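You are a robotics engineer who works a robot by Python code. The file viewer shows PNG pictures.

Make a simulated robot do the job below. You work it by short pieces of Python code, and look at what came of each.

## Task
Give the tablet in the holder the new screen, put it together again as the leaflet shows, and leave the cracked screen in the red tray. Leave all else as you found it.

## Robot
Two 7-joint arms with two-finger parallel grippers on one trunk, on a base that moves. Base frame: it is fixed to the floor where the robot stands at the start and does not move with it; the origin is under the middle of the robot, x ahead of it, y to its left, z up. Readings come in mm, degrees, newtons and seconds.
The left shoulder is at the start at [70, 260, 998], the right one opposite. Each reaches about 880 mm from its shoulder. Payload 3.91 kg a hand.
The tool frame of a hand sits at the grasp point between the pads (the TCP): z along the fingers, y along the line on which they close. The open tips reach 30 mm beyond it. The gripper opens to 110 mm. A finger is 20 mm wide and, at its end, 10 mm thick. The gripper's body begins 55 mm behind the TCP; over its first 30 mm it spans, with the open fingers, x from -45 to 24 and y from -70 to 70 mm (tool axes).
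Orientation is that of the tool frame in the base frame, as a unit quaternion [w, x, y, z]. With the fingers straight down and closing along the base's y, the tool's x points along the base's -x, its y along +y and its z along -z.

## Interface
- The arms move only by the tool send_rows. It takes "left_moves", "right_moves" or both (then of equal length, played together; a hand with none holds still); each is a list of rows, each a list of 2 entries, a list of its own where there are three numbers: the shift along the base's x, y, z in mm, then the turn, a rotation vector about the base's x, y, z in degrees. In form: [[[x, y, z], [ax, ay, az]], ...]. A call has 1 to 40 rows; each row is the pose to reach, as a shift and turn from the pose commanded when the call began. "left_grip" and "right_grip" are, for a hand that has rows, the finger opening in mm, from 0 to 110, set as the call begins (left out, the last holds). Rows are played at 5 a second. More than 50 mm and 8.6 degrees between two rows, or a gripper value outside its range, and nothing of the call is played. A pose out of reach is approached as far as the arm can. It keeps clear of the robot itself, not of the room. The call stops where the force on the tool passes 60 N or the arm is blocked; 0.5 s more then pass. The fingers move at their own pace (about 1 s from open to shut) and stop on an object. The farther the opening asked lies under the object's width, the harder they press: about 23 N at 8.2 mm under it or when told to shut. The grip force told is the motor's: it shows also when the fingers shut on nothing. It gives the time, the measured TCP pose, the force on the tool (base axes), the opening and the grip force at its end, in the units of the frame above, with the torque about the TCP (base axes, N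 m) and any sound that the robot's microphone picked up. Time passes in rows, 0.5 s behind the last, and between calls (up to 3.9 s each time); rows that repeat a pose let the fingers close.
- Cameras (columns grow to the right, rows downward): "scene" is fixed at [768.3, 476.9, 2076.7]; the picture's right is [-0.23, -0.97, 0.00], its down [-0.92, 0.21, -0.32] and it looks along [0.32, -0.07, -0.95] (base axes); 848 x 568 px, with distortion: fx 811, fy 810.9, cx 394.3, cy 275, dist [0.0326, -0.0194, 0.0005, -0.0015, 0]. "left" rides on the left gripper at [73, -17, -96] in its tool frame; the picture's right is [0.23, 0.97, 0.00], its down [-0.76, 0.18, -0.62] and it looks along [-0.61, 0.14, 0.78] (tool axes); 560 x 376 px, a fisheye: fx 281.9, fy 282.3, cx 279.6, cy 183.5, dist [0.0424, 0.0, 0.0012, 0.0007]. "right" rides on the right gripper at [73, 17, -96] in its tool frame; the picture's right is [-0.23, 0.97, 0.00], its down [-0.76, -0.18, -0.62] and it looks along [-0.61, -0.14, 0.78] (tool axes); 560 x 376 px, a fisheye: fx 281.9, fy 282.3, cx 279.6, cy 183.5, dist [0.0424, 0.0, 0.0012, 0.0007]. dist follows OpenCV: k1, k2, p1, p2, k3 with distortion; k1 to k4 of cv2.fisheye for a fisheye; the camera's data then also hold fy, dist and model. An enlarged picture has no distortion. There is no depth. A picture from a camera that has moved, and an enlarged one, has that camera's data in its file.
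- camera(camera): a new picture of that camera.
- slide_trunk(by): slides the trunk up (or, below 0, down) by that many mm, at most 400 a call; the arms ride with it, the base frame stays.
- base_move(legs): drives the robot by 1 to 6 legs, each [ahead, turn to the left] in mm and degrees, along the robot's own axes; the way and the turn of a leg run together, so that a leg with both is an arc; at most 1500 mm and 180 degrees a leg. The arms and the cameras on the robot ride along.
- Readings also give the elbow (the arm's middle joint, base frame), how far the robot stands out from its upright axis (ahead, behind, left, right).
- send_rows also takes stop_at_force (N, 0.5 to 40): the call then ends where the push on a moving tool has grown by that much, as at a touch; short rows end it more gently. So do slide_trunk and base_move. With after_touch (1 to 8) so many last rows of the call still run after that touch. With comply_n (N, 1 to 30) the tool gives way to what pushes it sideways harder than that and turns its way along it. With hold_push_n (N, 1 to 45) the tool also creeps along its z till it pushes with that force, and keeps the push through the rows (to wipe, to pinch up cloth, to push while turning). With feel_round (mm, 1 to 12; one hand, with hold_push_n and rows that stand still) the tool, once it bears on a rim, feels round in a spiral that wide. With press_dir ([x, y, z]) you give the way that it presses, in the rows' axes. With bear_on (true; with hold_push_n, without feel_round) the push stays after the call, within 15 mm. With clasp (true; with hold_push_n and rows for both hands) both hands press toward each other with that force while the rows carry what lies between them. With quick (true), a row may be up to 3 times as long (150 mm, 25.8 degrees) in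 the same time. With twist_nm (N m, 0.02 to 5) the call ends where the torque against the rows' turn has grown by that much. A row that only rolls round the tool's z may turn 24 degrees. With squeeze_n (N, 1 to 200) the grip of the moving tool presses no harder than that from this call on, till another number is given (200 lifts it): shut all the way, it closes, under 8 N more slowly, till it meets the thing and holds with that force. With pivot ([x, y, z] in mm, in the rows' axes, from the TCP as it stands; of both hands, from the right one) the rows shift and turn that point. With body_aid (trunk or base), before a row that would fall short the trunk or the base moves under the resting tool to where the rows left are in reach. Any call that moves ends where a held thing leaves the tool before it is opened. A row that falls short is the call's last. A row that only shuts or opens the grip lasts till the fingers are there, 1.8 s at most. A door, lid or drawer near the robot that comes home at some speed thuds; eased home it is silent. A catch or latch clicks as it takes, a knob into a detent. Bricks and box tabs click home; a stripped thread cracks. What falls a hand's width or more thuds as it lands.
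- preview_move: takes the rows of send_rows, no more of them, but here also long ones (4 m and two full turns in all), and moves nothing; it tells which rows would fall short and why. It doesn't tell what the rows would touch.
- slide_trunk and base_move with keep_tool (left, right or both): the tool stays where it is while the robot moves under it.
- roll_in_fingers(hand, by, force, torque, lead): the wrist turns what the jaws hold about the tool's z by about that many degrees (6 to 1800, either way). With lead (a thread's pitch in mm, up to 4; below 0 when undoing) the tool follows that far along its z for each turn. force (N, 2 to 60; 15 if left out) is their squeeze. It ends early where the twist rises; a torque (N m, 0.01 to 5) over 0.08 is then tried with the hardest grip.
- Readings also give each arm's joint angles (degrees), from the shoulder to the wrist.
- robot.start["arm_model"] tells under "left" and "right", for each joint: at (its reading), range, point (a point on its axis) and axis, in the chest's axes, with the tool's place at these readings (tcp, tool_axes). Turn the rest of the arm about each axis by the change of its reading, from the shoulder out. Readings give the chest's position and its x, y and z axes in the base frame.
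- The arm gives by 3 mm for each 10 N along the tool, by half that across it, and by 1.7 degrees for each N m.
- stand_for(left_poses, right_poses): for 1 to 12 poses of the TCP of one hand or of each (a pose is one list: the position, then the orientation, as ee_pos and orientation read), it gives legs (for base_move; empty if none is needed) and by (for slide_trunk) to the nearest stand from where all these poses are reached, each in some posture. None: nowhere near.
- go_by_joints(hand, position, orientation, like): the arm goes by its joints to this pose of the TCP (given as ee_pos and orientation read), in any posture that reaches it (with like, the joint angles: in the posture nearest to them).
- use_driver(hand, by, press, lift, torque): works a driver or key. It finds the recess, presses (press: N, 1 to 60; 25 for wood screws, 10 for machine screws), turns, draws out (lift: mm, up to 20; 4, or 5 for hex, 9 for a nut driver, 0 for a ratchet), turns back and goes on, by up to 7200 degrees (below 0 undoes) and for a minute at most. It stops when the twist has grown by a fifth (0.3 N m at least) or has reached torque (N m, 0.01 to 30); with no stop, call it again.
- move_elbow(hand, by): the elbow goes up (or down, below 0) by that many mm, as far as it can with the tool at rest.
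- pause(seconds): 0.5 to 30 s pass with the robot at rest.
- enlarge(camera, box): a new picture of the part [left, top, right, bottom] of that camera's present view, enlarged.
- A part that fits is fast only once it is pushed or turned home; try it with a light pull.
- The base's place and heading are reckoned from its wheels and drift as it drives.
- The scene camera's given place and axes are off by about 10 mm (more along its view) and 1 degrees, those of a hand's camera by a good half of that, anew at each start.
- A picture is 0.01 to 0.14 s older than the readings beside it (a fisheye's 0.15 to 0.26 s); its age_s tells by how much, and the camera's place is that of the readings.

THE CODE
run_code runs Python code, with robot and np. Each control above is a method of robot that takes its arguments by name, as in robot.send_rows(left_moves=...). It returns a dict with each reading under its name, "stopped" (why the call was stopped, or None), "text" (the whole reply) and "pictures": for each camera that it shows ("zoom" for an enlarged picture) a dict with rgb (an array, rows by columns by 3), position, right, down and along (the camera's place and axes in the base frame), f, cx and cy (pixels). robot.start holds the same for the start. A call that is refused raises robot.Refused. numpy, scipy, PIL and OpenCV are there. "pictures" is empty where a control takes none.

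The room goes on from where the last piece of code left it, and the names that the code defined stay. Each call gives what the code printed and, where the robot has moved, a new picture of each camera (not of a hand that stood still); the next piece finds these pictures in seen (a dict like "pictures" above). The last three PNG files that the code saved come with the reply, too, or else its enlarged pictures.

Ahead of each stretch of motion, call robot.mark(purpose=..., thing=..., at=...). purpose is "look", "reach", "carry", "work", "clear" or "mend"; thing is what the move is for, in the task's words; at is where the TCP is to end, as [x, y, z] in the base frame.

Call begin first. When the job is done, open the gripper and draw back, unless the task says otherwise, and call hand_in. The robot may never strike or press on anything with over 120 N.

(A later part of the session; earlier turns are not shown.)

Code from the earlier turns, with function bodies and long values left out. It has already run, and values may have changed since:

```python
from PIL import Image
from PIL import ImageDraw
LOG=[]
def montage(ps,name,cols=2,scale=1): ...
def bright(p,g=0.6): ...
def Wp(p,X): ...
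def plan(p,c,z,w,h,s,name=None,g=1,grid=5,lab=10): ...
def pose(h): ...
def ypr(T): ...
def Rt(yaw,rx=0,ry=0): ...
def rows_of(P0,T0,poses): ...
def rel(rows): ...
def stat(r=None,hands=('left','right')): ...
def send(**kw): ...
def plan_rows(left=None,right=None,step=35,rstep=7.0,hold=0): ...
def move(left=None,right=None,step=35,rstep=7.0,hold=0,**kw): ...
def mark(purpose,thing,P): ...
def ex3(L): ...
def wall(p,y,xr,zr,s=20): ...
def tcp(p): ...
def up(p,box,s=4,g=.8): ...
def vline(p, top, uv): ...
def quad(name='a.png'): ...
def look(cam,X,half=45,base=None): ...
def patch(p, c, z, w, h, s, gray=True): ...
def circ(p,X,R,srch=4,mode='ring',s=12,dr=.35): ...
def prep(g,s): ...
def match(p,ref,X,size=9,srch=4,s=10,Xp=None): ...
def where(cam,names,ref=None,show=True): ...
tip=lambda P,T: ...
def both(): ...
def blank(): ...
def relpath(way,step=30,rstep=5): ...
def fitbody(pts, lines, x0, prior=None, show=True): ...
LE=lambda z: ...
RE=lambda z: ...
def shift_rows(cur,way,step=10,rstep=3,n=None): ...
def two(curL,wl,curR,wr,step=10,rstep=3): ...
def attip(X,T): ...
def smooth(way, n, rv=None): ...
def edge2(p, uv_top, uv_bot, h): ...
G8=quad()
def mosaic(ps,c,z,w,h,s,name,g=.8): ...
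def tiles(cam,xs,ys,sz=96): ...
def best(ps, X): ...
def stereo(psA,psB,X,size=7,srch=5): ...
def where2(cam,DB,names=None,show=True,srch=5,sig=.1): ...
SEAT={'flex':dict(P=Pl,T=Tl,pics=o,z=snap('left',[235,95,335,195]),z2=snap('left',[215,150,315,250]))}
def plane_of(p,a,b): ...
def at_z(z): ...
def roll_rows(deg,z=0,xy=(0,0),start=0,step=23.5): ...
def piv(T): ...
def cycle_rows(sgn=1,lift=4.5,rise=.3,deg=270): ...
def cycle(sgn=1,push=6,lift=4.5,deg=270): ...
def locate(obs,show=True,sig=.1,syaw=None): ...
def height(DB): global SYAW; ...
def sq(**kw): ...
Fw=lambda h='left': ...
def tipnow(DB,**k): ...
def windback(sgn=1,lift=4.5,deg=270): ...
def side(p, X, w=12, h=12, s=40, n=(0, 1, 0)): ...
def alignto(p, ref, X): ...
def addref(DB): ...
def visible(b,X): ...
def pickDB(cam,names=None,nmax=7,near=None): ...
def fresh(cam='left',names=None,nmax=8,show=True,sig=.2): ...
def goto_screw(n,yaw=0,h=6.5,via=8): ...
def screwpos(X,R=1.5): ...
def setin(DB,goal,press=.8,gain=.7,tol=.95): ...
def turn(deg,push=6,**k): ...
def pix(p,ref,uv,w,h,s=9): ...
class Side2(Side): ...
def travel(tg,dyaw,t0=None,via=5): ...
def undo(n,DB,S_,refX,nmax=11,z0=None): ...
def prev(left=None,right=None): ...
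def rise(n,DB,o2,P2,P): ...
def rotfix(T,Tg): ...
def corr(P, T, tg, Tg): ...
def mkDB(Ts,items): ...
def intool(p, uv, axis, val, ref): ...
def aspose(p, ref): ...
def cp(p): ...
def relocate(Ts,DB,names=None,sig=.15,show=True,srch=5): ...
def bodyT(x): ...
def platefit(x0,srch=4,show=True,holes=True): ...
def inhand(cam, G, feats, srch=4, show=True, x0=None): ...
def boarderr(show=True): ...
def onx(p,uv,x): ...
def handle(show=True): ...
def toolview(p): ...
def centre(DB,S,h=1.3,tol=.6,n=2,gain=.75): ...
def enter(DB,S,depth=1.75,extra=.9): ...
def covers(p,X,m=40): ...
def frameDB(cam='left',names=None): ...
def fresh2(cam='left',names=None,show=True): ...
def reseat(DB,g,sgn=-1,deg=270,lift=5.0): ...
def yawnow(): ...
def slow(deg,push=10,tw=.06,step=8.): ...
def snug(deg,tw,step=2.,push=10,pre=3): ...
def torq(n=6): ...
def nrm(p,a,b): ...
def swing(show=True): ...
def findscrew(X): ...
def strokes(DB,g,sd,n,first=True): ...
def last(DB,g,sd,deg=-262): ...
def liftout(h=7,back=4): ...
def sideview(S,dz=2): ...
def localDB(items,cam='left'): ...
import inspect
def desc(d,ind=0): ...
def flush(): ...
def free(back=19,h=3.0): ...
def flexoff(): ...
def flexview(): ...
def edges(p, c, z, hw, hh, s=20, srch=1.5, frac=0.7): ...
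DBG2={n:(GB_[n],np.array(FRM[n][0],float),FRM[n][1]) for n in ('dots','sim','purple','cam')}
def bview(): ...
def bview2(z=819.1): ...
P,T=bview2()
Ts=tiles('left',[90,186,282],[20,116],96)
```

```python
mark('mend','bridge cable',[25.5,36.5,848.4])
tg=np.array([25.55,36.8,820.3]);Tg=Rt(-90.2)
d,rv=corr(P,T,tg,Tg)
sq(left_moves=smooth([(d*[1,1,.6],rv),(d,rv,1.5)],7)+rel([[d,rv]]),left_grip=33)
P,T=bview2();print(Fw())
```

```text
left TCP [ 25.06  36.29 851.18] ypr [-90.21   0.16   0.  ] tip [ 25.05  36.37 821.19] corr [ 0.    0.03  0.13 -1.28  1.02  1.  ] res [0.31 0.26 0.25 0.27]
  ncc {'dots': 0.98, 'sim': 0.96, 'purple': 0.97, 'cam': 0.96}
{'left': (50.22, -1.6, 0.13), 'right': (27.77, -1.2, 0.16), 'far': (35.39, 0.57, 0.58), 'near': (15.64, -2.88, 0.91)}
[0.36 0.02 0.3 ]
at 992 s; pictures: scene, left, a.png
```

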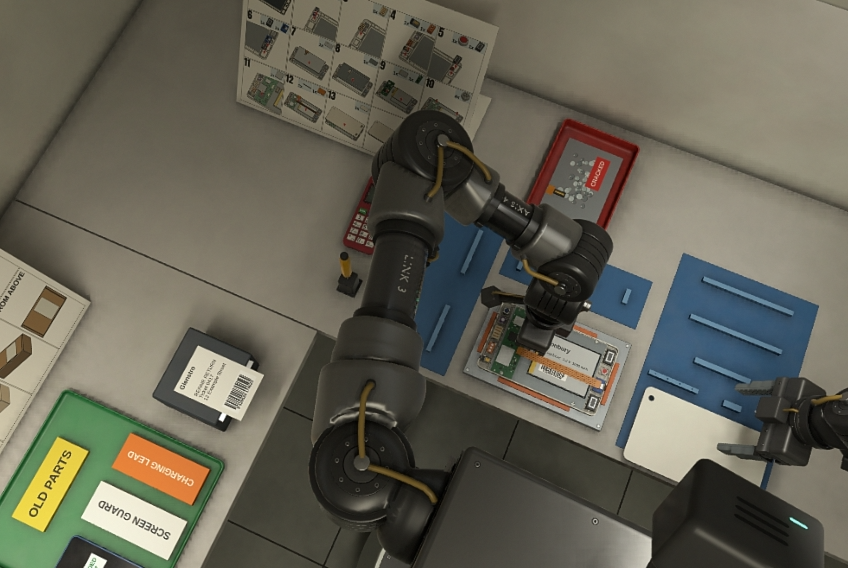

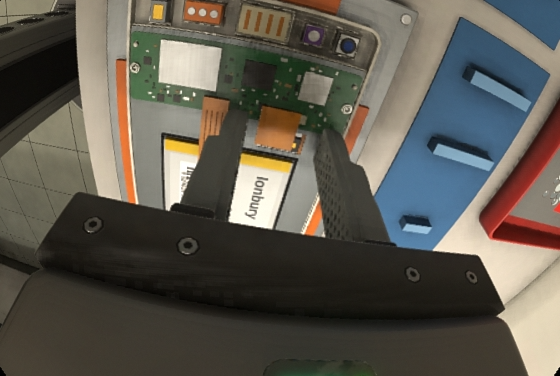

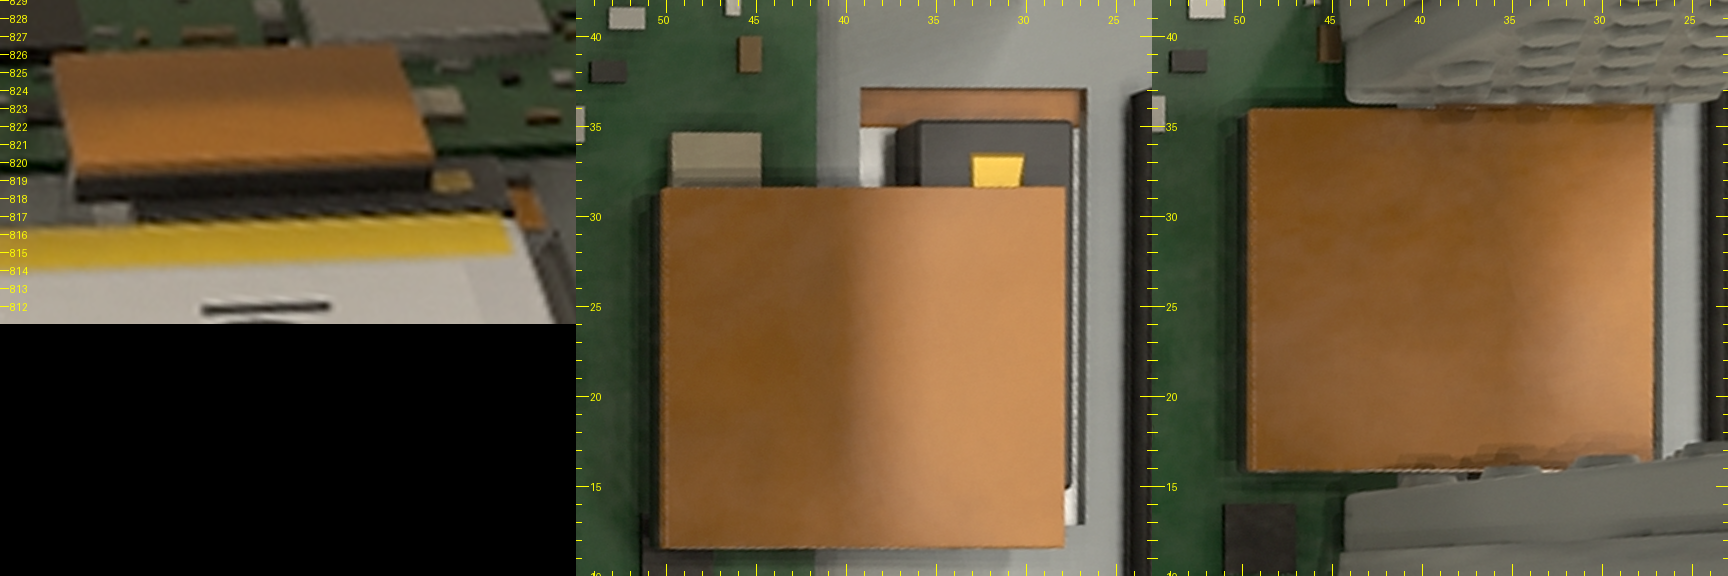

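```python
tg=np.array([25.7,36.8,818.35]);d,rv=corr(P,T,tg,Tg);d[:2]*=.75;d[2]*=.93
sq(left_moves=rel([[d*[.8,.8,.4],rv],[d*[1,1,.8],rv],[d,rv],[d,rv]]))
P,T=bview2();print(Fw())
```

```text
left TCP [ 25.53  36.98 848.3 ] ypr [-90.26   0.18  -0.04] tip [ 25.56  37.08 818.3 ] corr [-0.    0.03  0.14 -1.64 -0.03  0.12] res [0.35 0.28 0.27 0.31]
  ncc {'dots': 0.98, 'sim': 0.95, 'purple': 0.96, 'cam': 0.97}
{'left': (50.14, -1.56, 0.13), 'right': (27.64, -1.21, 0.18), 'far': (35.5, 2.46, 0.81), 'near': (15.98, 2.77, 0.82)}
[0.52 0.14 0.2 ]
at 993 s; pictures: scene, left, a.png
```

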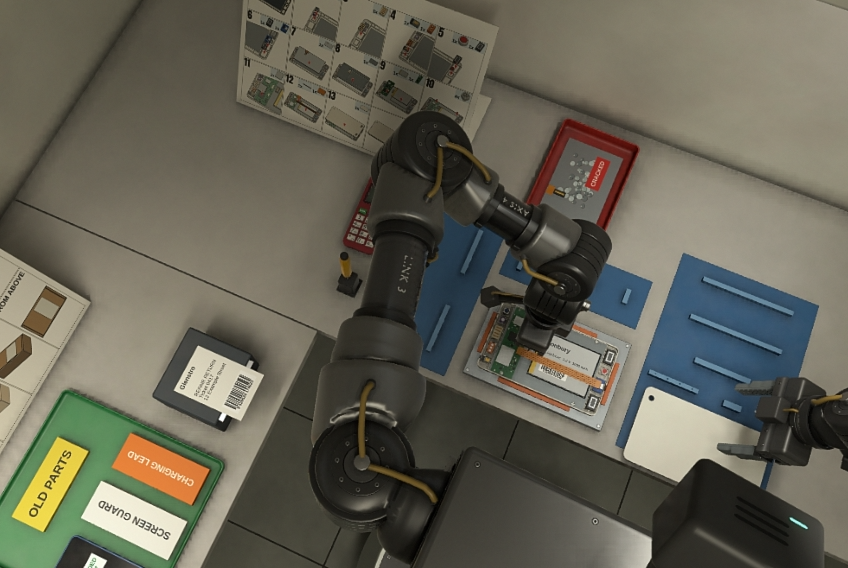

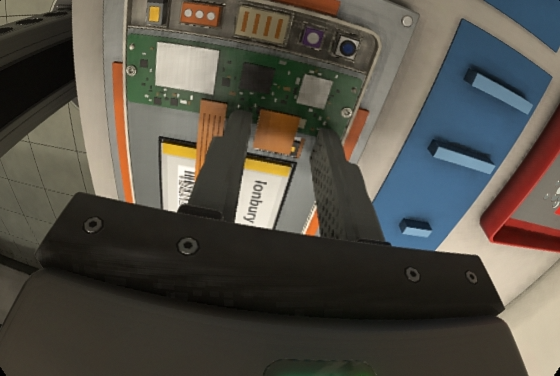

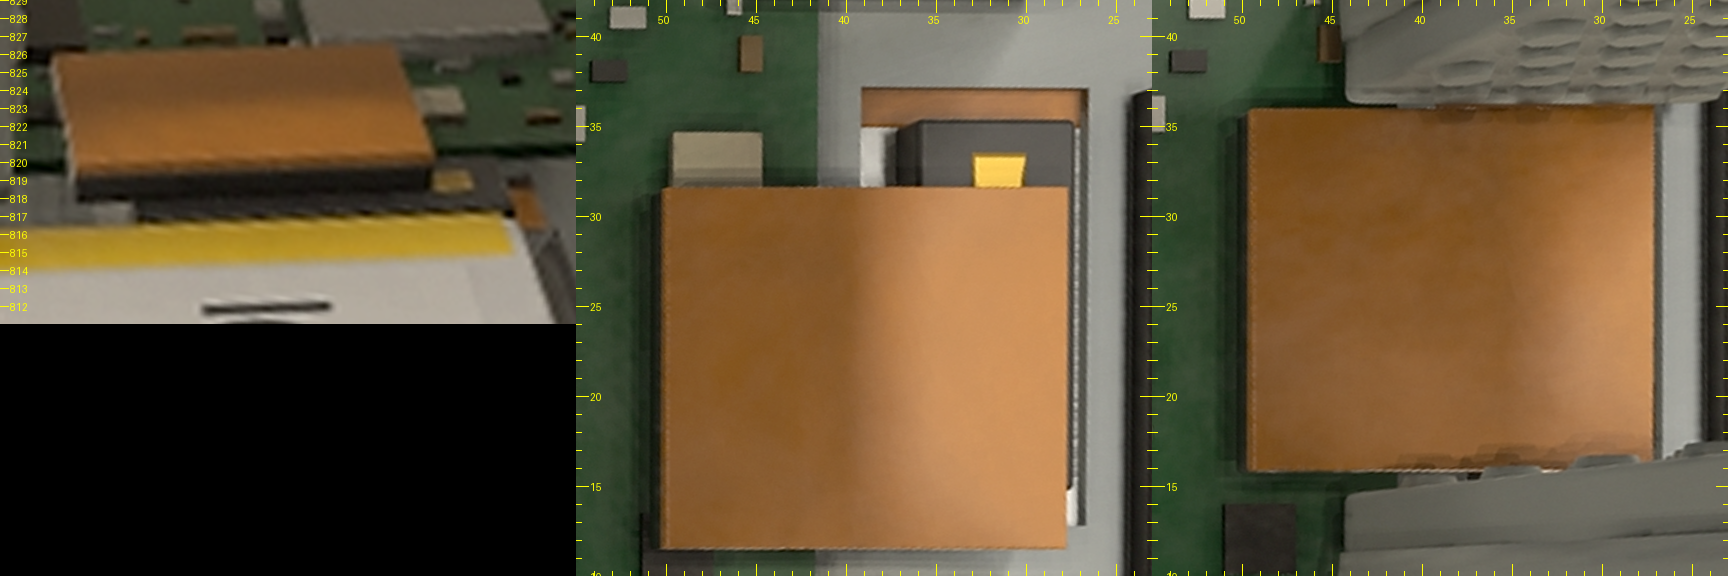

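```python
sq(left_moves=rel([[[0,0,0]]]*7),left_grip=15,squeeze_n=5)
stat(hands=('left',))
P,T=bview2();print(Fw())
```

```text
left P [ 27.75  38.3  850.2 ] ypr [-90.37   0.15   0.05] F [ 0.42 -0.06  0.2 ] M [0.01 0.01 0.01] w 19.8 gf 4.2 q [85, 20, -113, 114, -69, -14, 94]
left TCP [ 25.88  37.59 848.52] ypr [-90.25   0.21   0.07] tip [ 25.84  37.7  818.52] corr [-0.01  0.03  0.14 -1.01 -0.64  0.81] res [0.34 0.28 0.27 0.29]
  ncc {'dots': 0.98, 'sim': 0.95, 'purple': 0.96, 'cam': 0.96}
{'left': (50.89, -0.08, 0.0), 'right': (28.4, -0.29, 0.01), 'far': (35.93, 1.61, 0.1), 'near': (16.44, 5.88, 0.22)}
[ 0.42 -0.06  0.2 ]
at 996 s; pictures: scene, left, a.png
```

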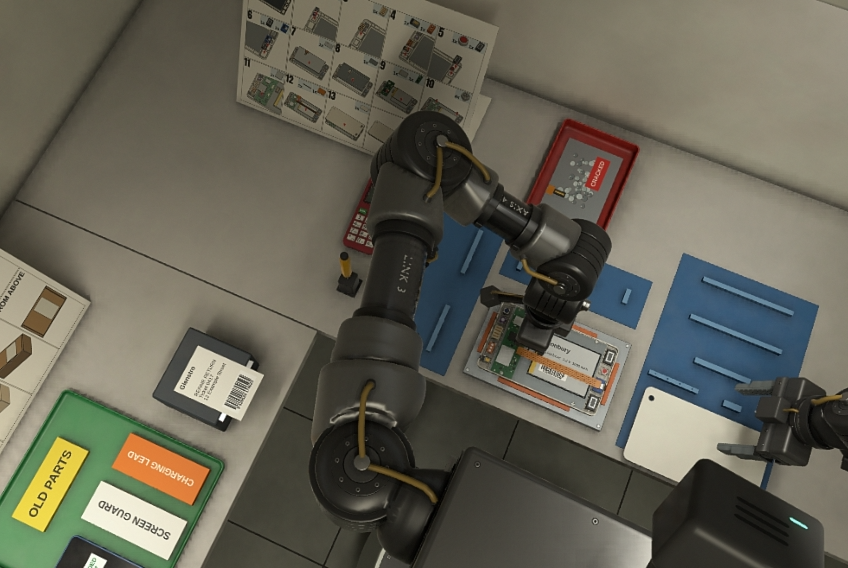

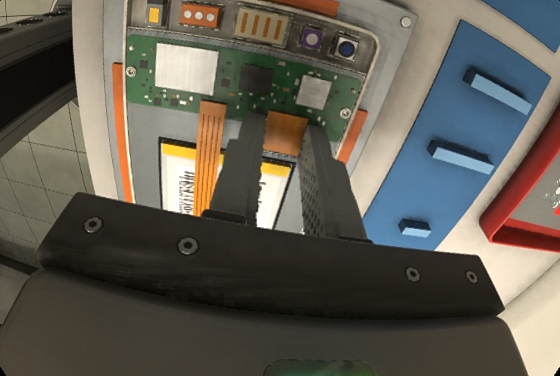

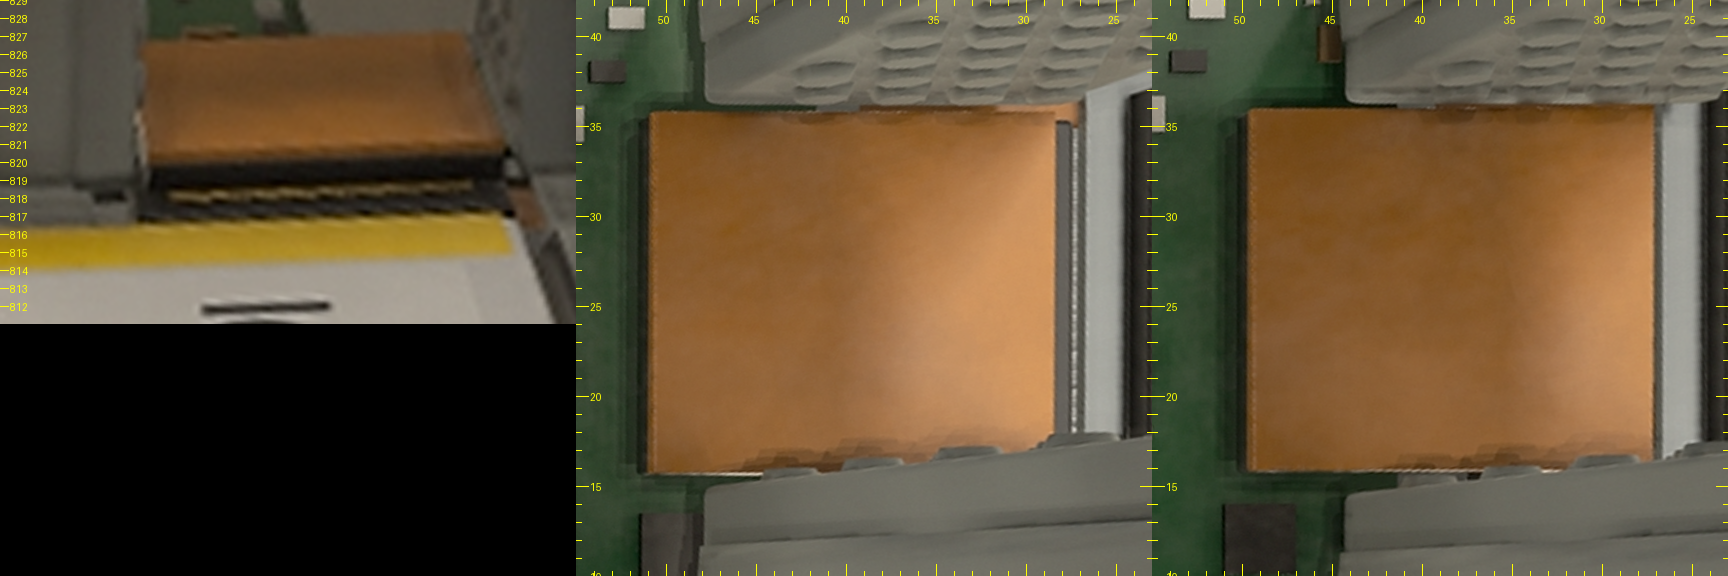

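```python
sq(left_moves=rel([[[-.05,-.7,0]],[[-.1,-1.25,-.1]],[[-.1,-1.25,-.15]]]))
P,T=bview2();print(Fw())
```

```text
left TCP [ 25.97  35.63 848.42] ypr [-90.23   0.1   -0.01] tip [ 25.97  35.68 818.42] corr [-0.    0.03  0.14 -1.5   0.01  0.45] res [0.35 0.28 0.27 0.31]
  ncc {'dots': 0.98, 'sim': 0.95, 'purple': 0.96, 'cam': 0.97}
{'left': (48.98, -0.59, 0.01), 'right': (26.47, -0.42, 0.01), 'far': (36.04, 1.56, 0.13), 'near': (16.37, 6.19, 0.24)}
[ 0.5 -0.  -0.5]
at 997 s; pictures: scene, a.png
```

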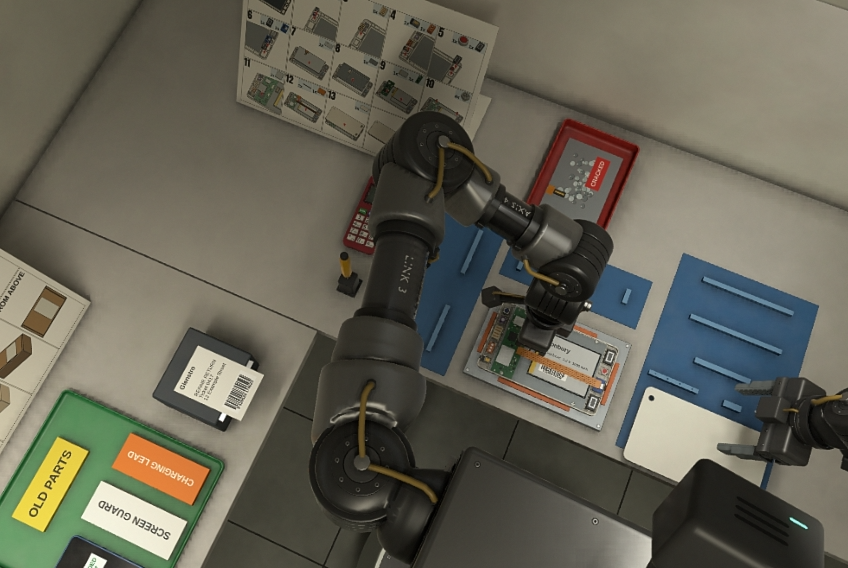

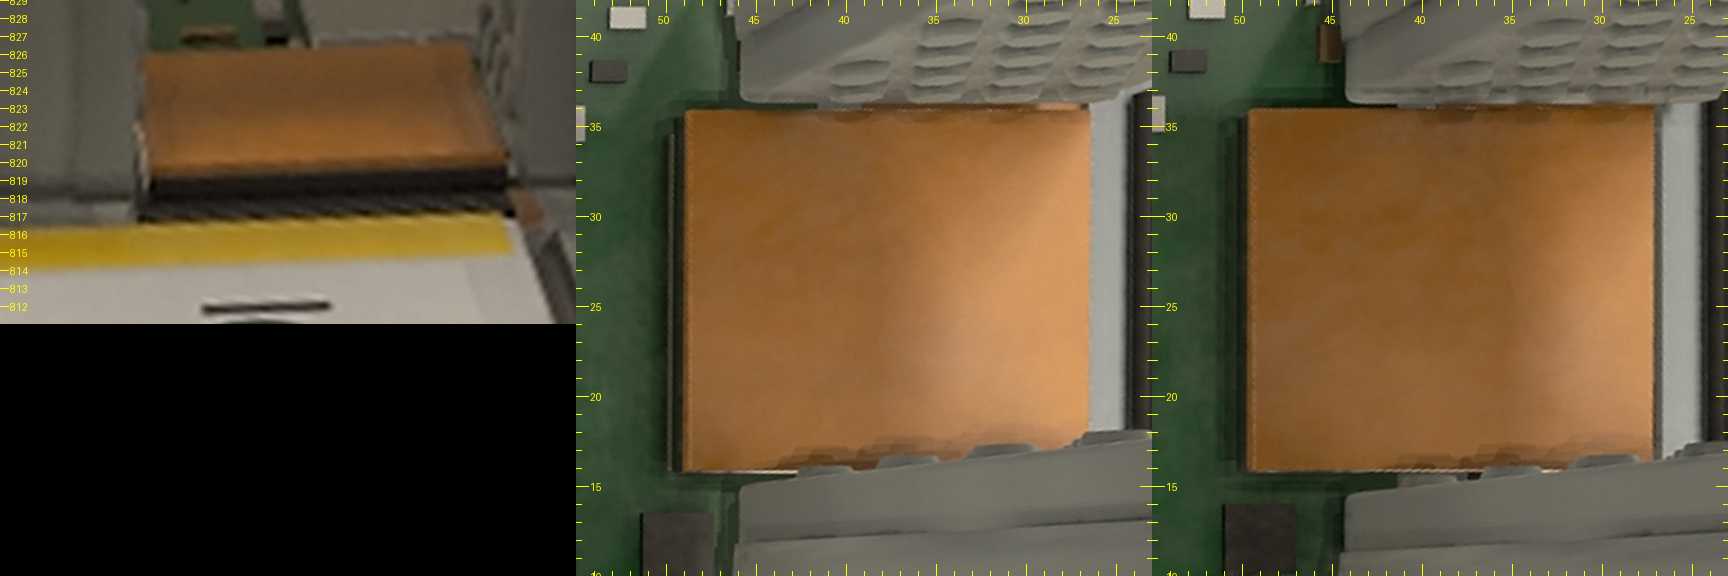

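```python
sq(left_moves=rel([[[0,.2,0]]]*2+[[[0,.2,.8]],[[0,.8,2.8]],[[0,1.8,4.8]],[[0,2.3,5.2]]]),left_grip=25,squeeze_n=20)
P,T=bview2()
```

```text
left TCP [ 26.54  38.25 853.47] ypr [-90.18   0.22   0.03] tip [ 26.53  38.37 823.47] corr [-0.    0.03  0.12 -1.37 -0.04 -1.24] res [0.29 0.27 0.25 0.27]
  ncc {'dots': 0.98, 'sim': 0.95, 'purple': 0.96, 'cam': 0.96}
{'left': (49.2, -0.41, 0.02), 'right': (26.73, -0.15, 0.01), 'far': (36.12, 4.18, 0.36), 'near': (15.81, -0.13, 0.02)}
at 999 s; pictures: scene, left, a.png
```

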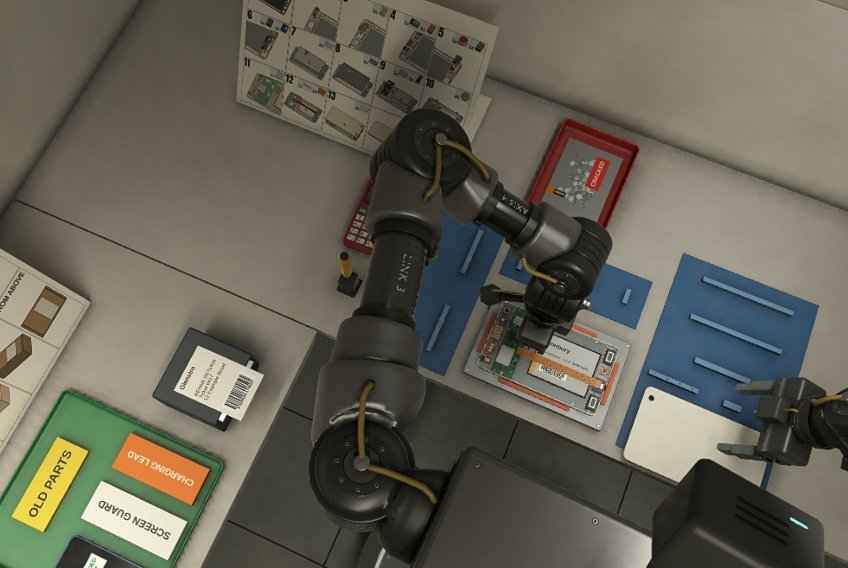

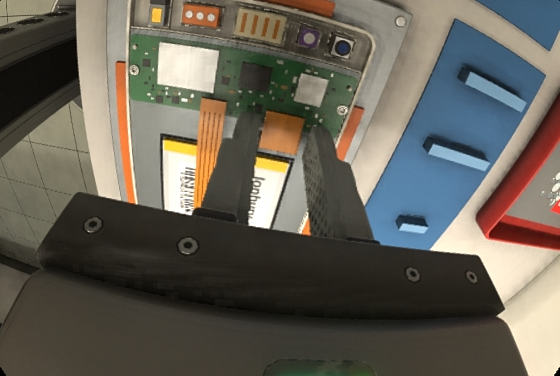

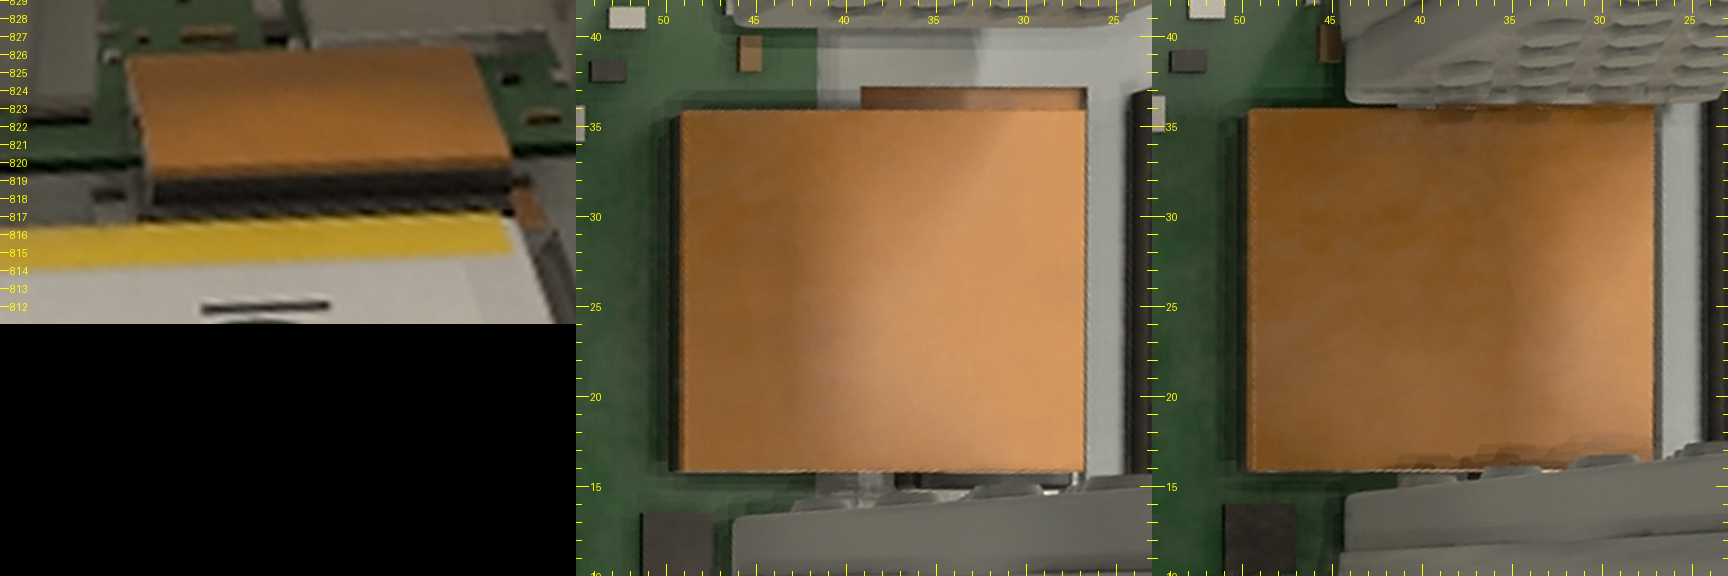

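```python
mark('work','bridge cable',[25.9,38.2,850])
rows=[[[-.3,0,0]],[[-.6,0,0]],[[-.6,0,-.3]]]+[[[-.6,0,-z]] for z in (1.5,2.8,4,5.2,6.4,7.5,8.4,8.4,7,5,3,0,-4,-6)]
r=send(left_moves=rel(rows),left_grip=0)
P,T=bview2()
```

```text
t 1002.9 stopped: None ["left joints allow a turn about the tool's z of: [270.0, -80.0]"]
left P [ 25.71  38.54 860.7 ] ypr [-90.37   0.21   0.15] F [-0.08  0.44  0.3 ] M [ 0.01 -0.02 -0.01] w 0.2 gf 10.3 q [86, 20, -112, 116, -71, -14, 95]
left TCP [ 24.57  38.18 859.19] ypr [-90.21   0.17   0.11] tip [ 24.52  38.27 829.19] corr [ 0.    0.04  0.13 -3.64  0.14 -0.66] res [0.31 0.28 0.27 0.29]
  ncc {'dots': 0.98, 'sim': 0.95, 'purple': 0.95, 'cam': 0.96}
{'left': (49.8, -0.26, 0.01), 'right': (27.68, 5.12, 0.75), 'far': (36.1, 0.81, 0.73), 'near': (14.97, -4.66, 0.26)}
at 1003 s; pictures: scene, left, a.png
```

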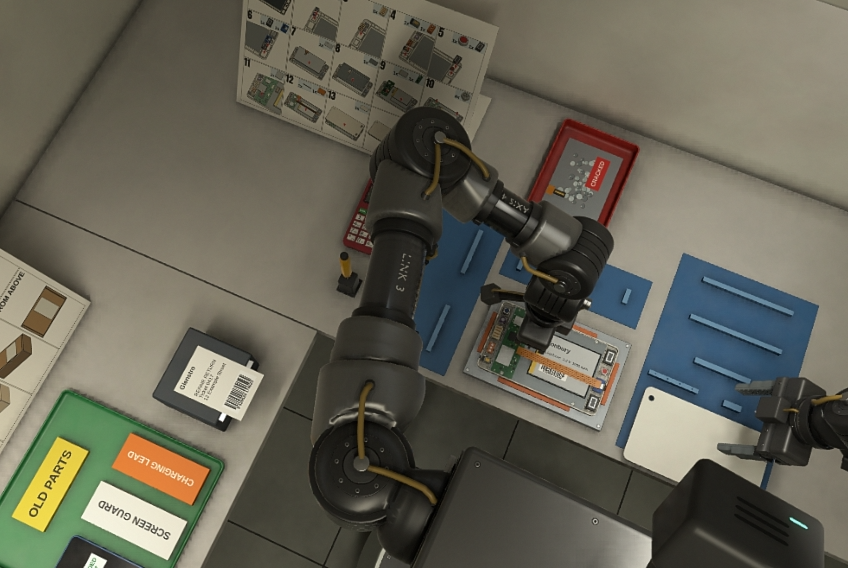

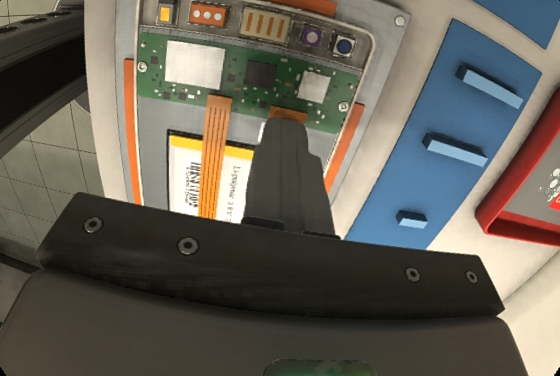

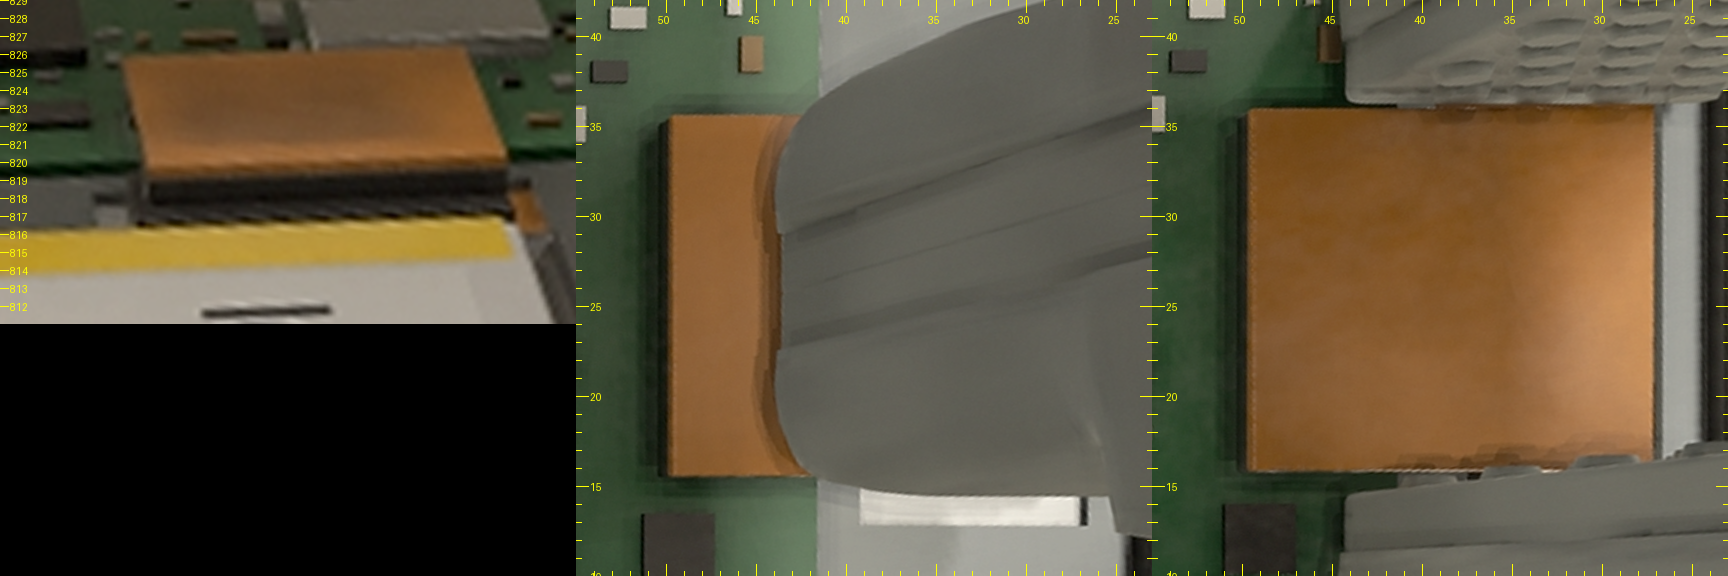

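```python
print([(L['clock'],l) for L in LOG[-14:] for l in L['text'].split('\n') if 'heard' in l])
rows=[[[1.0,.2,-3]],[[1.1,.3,-6.5]]]+[[[1.1,.3,-z]] for z in (8,9.2,10.4,11.6,12.8,14,15,15.5,15.5)]
r=send(left_moves=rel(rows))
P,T,o=where2('left',DBG2,sig=.15)
montage([side(look('right',np.array([26,28,819]),16),np.array([26,28,820.]),32,18,18)],'a.png',1)
```

```text
[(988.4, 'heard: snap'), (990.0, 'heard: pop')]
t 1005.1 stopped: None ["left joints allow a turn about the tool's z of: [270.0, -80.0]", 'heard: snap']
left P [ 27.32  39.23 851.6 ] ypr [-90.37  -0.15  -0.05] F [ 1.92  2.28 14.4 ] M [ 0.05 -0.03  0.05] w 0.2 gf 10.5 q [84, 21, -112, 114, -70, -14, 93]
left TCP [ 26.99  38.93 850.02] ypr [-90.3   -0.24   0.03] tip [ 26.98  38.81 820.02] corr [-0.    0.03  0.14 -1.25  0.1  -0.08] res [0.33 0.3  0.28 0.31]
  ncc {'dots': 0.98, 'sim': 0.95, 'purple': 0.95, 'cam': 0.97}
at 1005 s; pictures: scene, left, a.png
```

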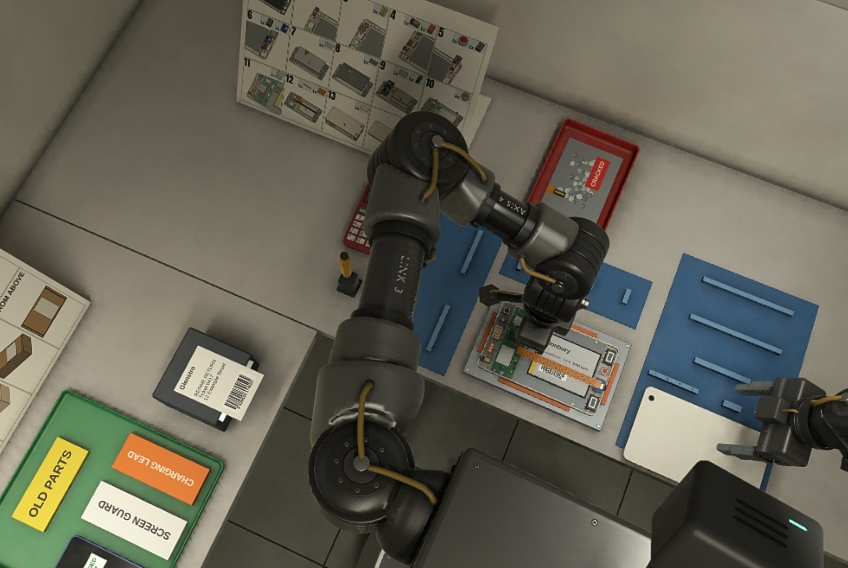

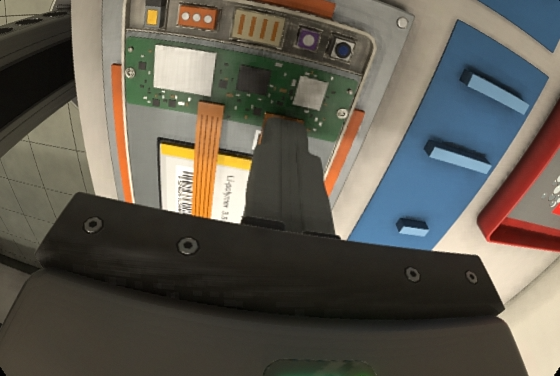

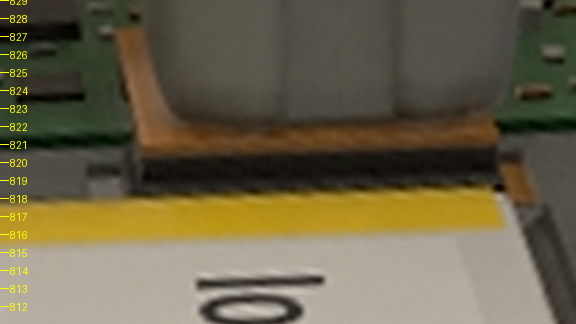

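```python
mark('clear','bridge cable',[22,25,872])
r=send(left_moves=rel([[[.1,.1,1.5]],[[.2,.2,3.5]],[[.3,.3,5.5]],[[.3,.3,9]],[[0,-1,15]],[[-1,-7,23]],[[-2,-16,28]],[[-2,-19,29]]]))
P,T=bview2()
pz=look('left',np.array([-10.7,44,819.85]),40)
X=np.array([-10.83,45.2,819.85]);u,c,Y=match(pz,SEAT['flex']['z'],X,(10,11),2.5);print('flex end vs first seat',(Y-X)[:2],round(c,2))
```

```text
t 1007.0 stopped: None ["left joints allow a turn about the tool's z of: [270.0, -70.0]", 'heard: pop']
left P [ 23.76  20.46 872.6 ] ypr [-90.37  -0.05   0.15] F [0.02 0.14 0.7 ] M [-0.01 -0.02 -0.03] w 0.2 gf 10.6 q [87, 18, -111, 116, -71, -12, 98]
left TCP [ 24.31  21.93 871.48] ypr [-90.38  -0.08   0.18] tip [ 24.21  21.89 841.48] corr [ 0.01  0.01  0.   -1.61  1.72 -0.37] res [0.02]
  ncc {'cam': 0.95}
{'left': (50.41, -0.46, 0.02), 'right': (28.28, -0.5, 0.01), 'far': (35.69, 3.52, 0.43), 'near': (15.56, -0.29, 0.01)}
flex end vs first seat [-0.35  0.99] 0.89
at 1007 s; pictures: scene, left, a.png
```

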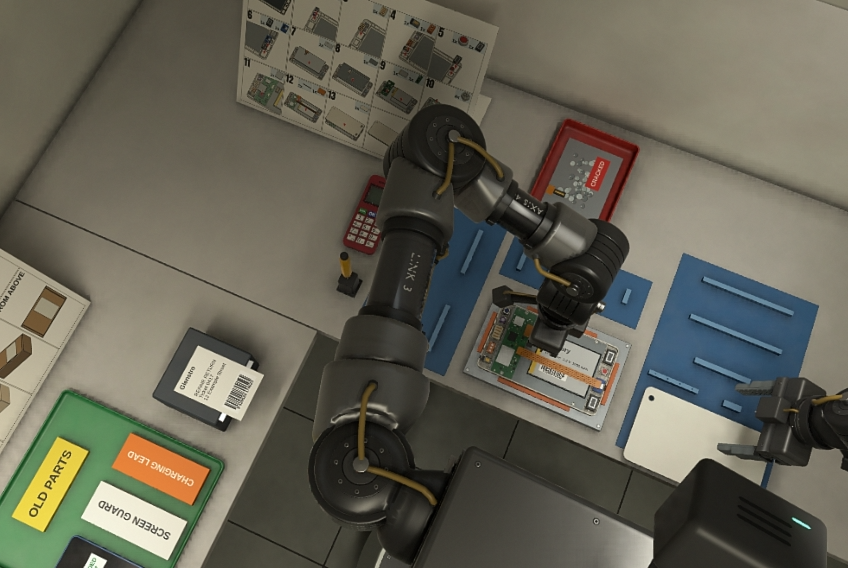

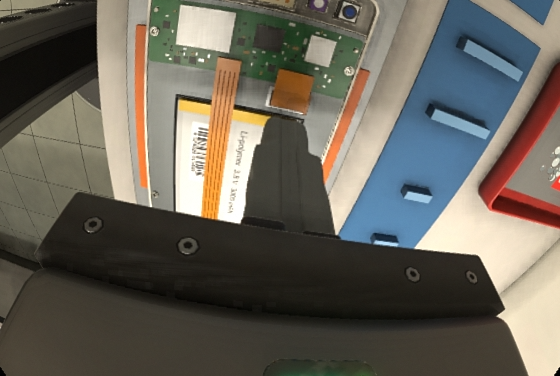

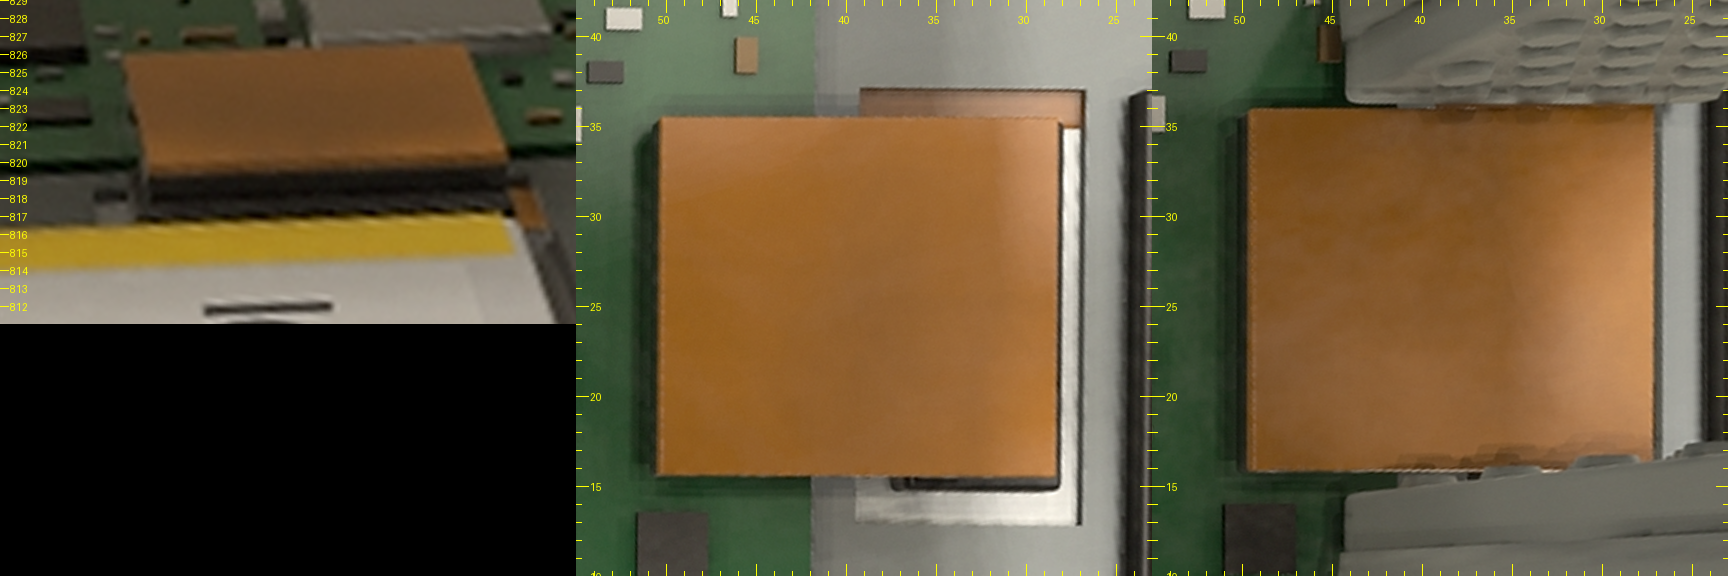

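```python
Xc=np.array([26,31,817.])
sets={}
for k,v in list(globals().items()):
    ps=None
    if isinstance(v,list) and v and isinstance(v[0],dict) and 'rgb' in v[0]: ps=v
    elif isinstance(v,dict) and 'rgb' in v: ps=[v]
    elif isinstance(v,dict) and v and all(isinstance(x,dict) and 'rgb' in x for x in v.values()): ps=list(v.values())
    if not ps: continue
    try:
        p=best(ps,Xc);uv=Wp(p,Xc)[0];H_,W_=p['rgb'].shape[:2]
        if 40<uv[0]<W_-40 and 40<uv[1]<H_-40 and p.get('cam') in('left','right') and 'f' in p and p['f']>900: sets[k]=p
    except Exception as e: pass
for k,p in sets.items(): print(k,p['cam'],cp(p)['position'].round(0),round(p['f']))
ims=[]
for k,p in sets.items():
    im=Image.fromarray(plan(p,(26,37),817,36,32,7,None,.8,0));ImageDraw.Draw(im).text((2,2),k,fill='red');ims.append(np.array(im))
montage(ims,'a.png',7)
```

```text
A right [ -13. -195. 1058.] 1034
N1 left [-32. 105. 963.] 1390
G5 left [-37.  93. 949.] 1561
G6 left [-37.  88. 948.] 1561
T_L1 left [-28. 102. 961.] 1415
T_R1 right [ -19. -143.  919.] 1599
T_L2 left [-29. 101. 961.] 1415
T_R2 right [ -21. -143.  901.] 1583
Q left [  8. 102. 945.] 1512
T_L3 left [  7. 107. 960.] 1567
Y1 right [ -14. -381.  951.] 1669
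zz right [ -14. -381.  951.] 2089
Ts left [  5.  93. 971.] 1312
T_L4 left [ 78.  81. 960.] 1523
T_R4 right [ -20. -146.  911.] 1559
T_R5 right [ -19. -144.  901.] 1595
T_R6 right [-20. -93. 935.] 1599
T_L6 left [-18. 164. 923.] 1559
ps left [ 35. 110. 958.] 1607
T_R8 right [-18. -67. 939.] 1599
T_L7 left [ 93. 167. 971.] 1228
N right [-21. -91. 934.] 1599
T_L8 left [ 95.  49. 957.] 1549
GS left [ 94.  49. 943.] 1549
Gp right [-20. -66. 931.] 1483
SP right [-20. -66. 931.] 1694
pr right [ -15. -384.  950.] 2089
T_L11 left [ 75.  80. 961.] 1523
PS0 left [ 35. 110. 958.] 1607
sets right [-20. -66. 931.] 1694
at 1007 s; pictures: a.png
```

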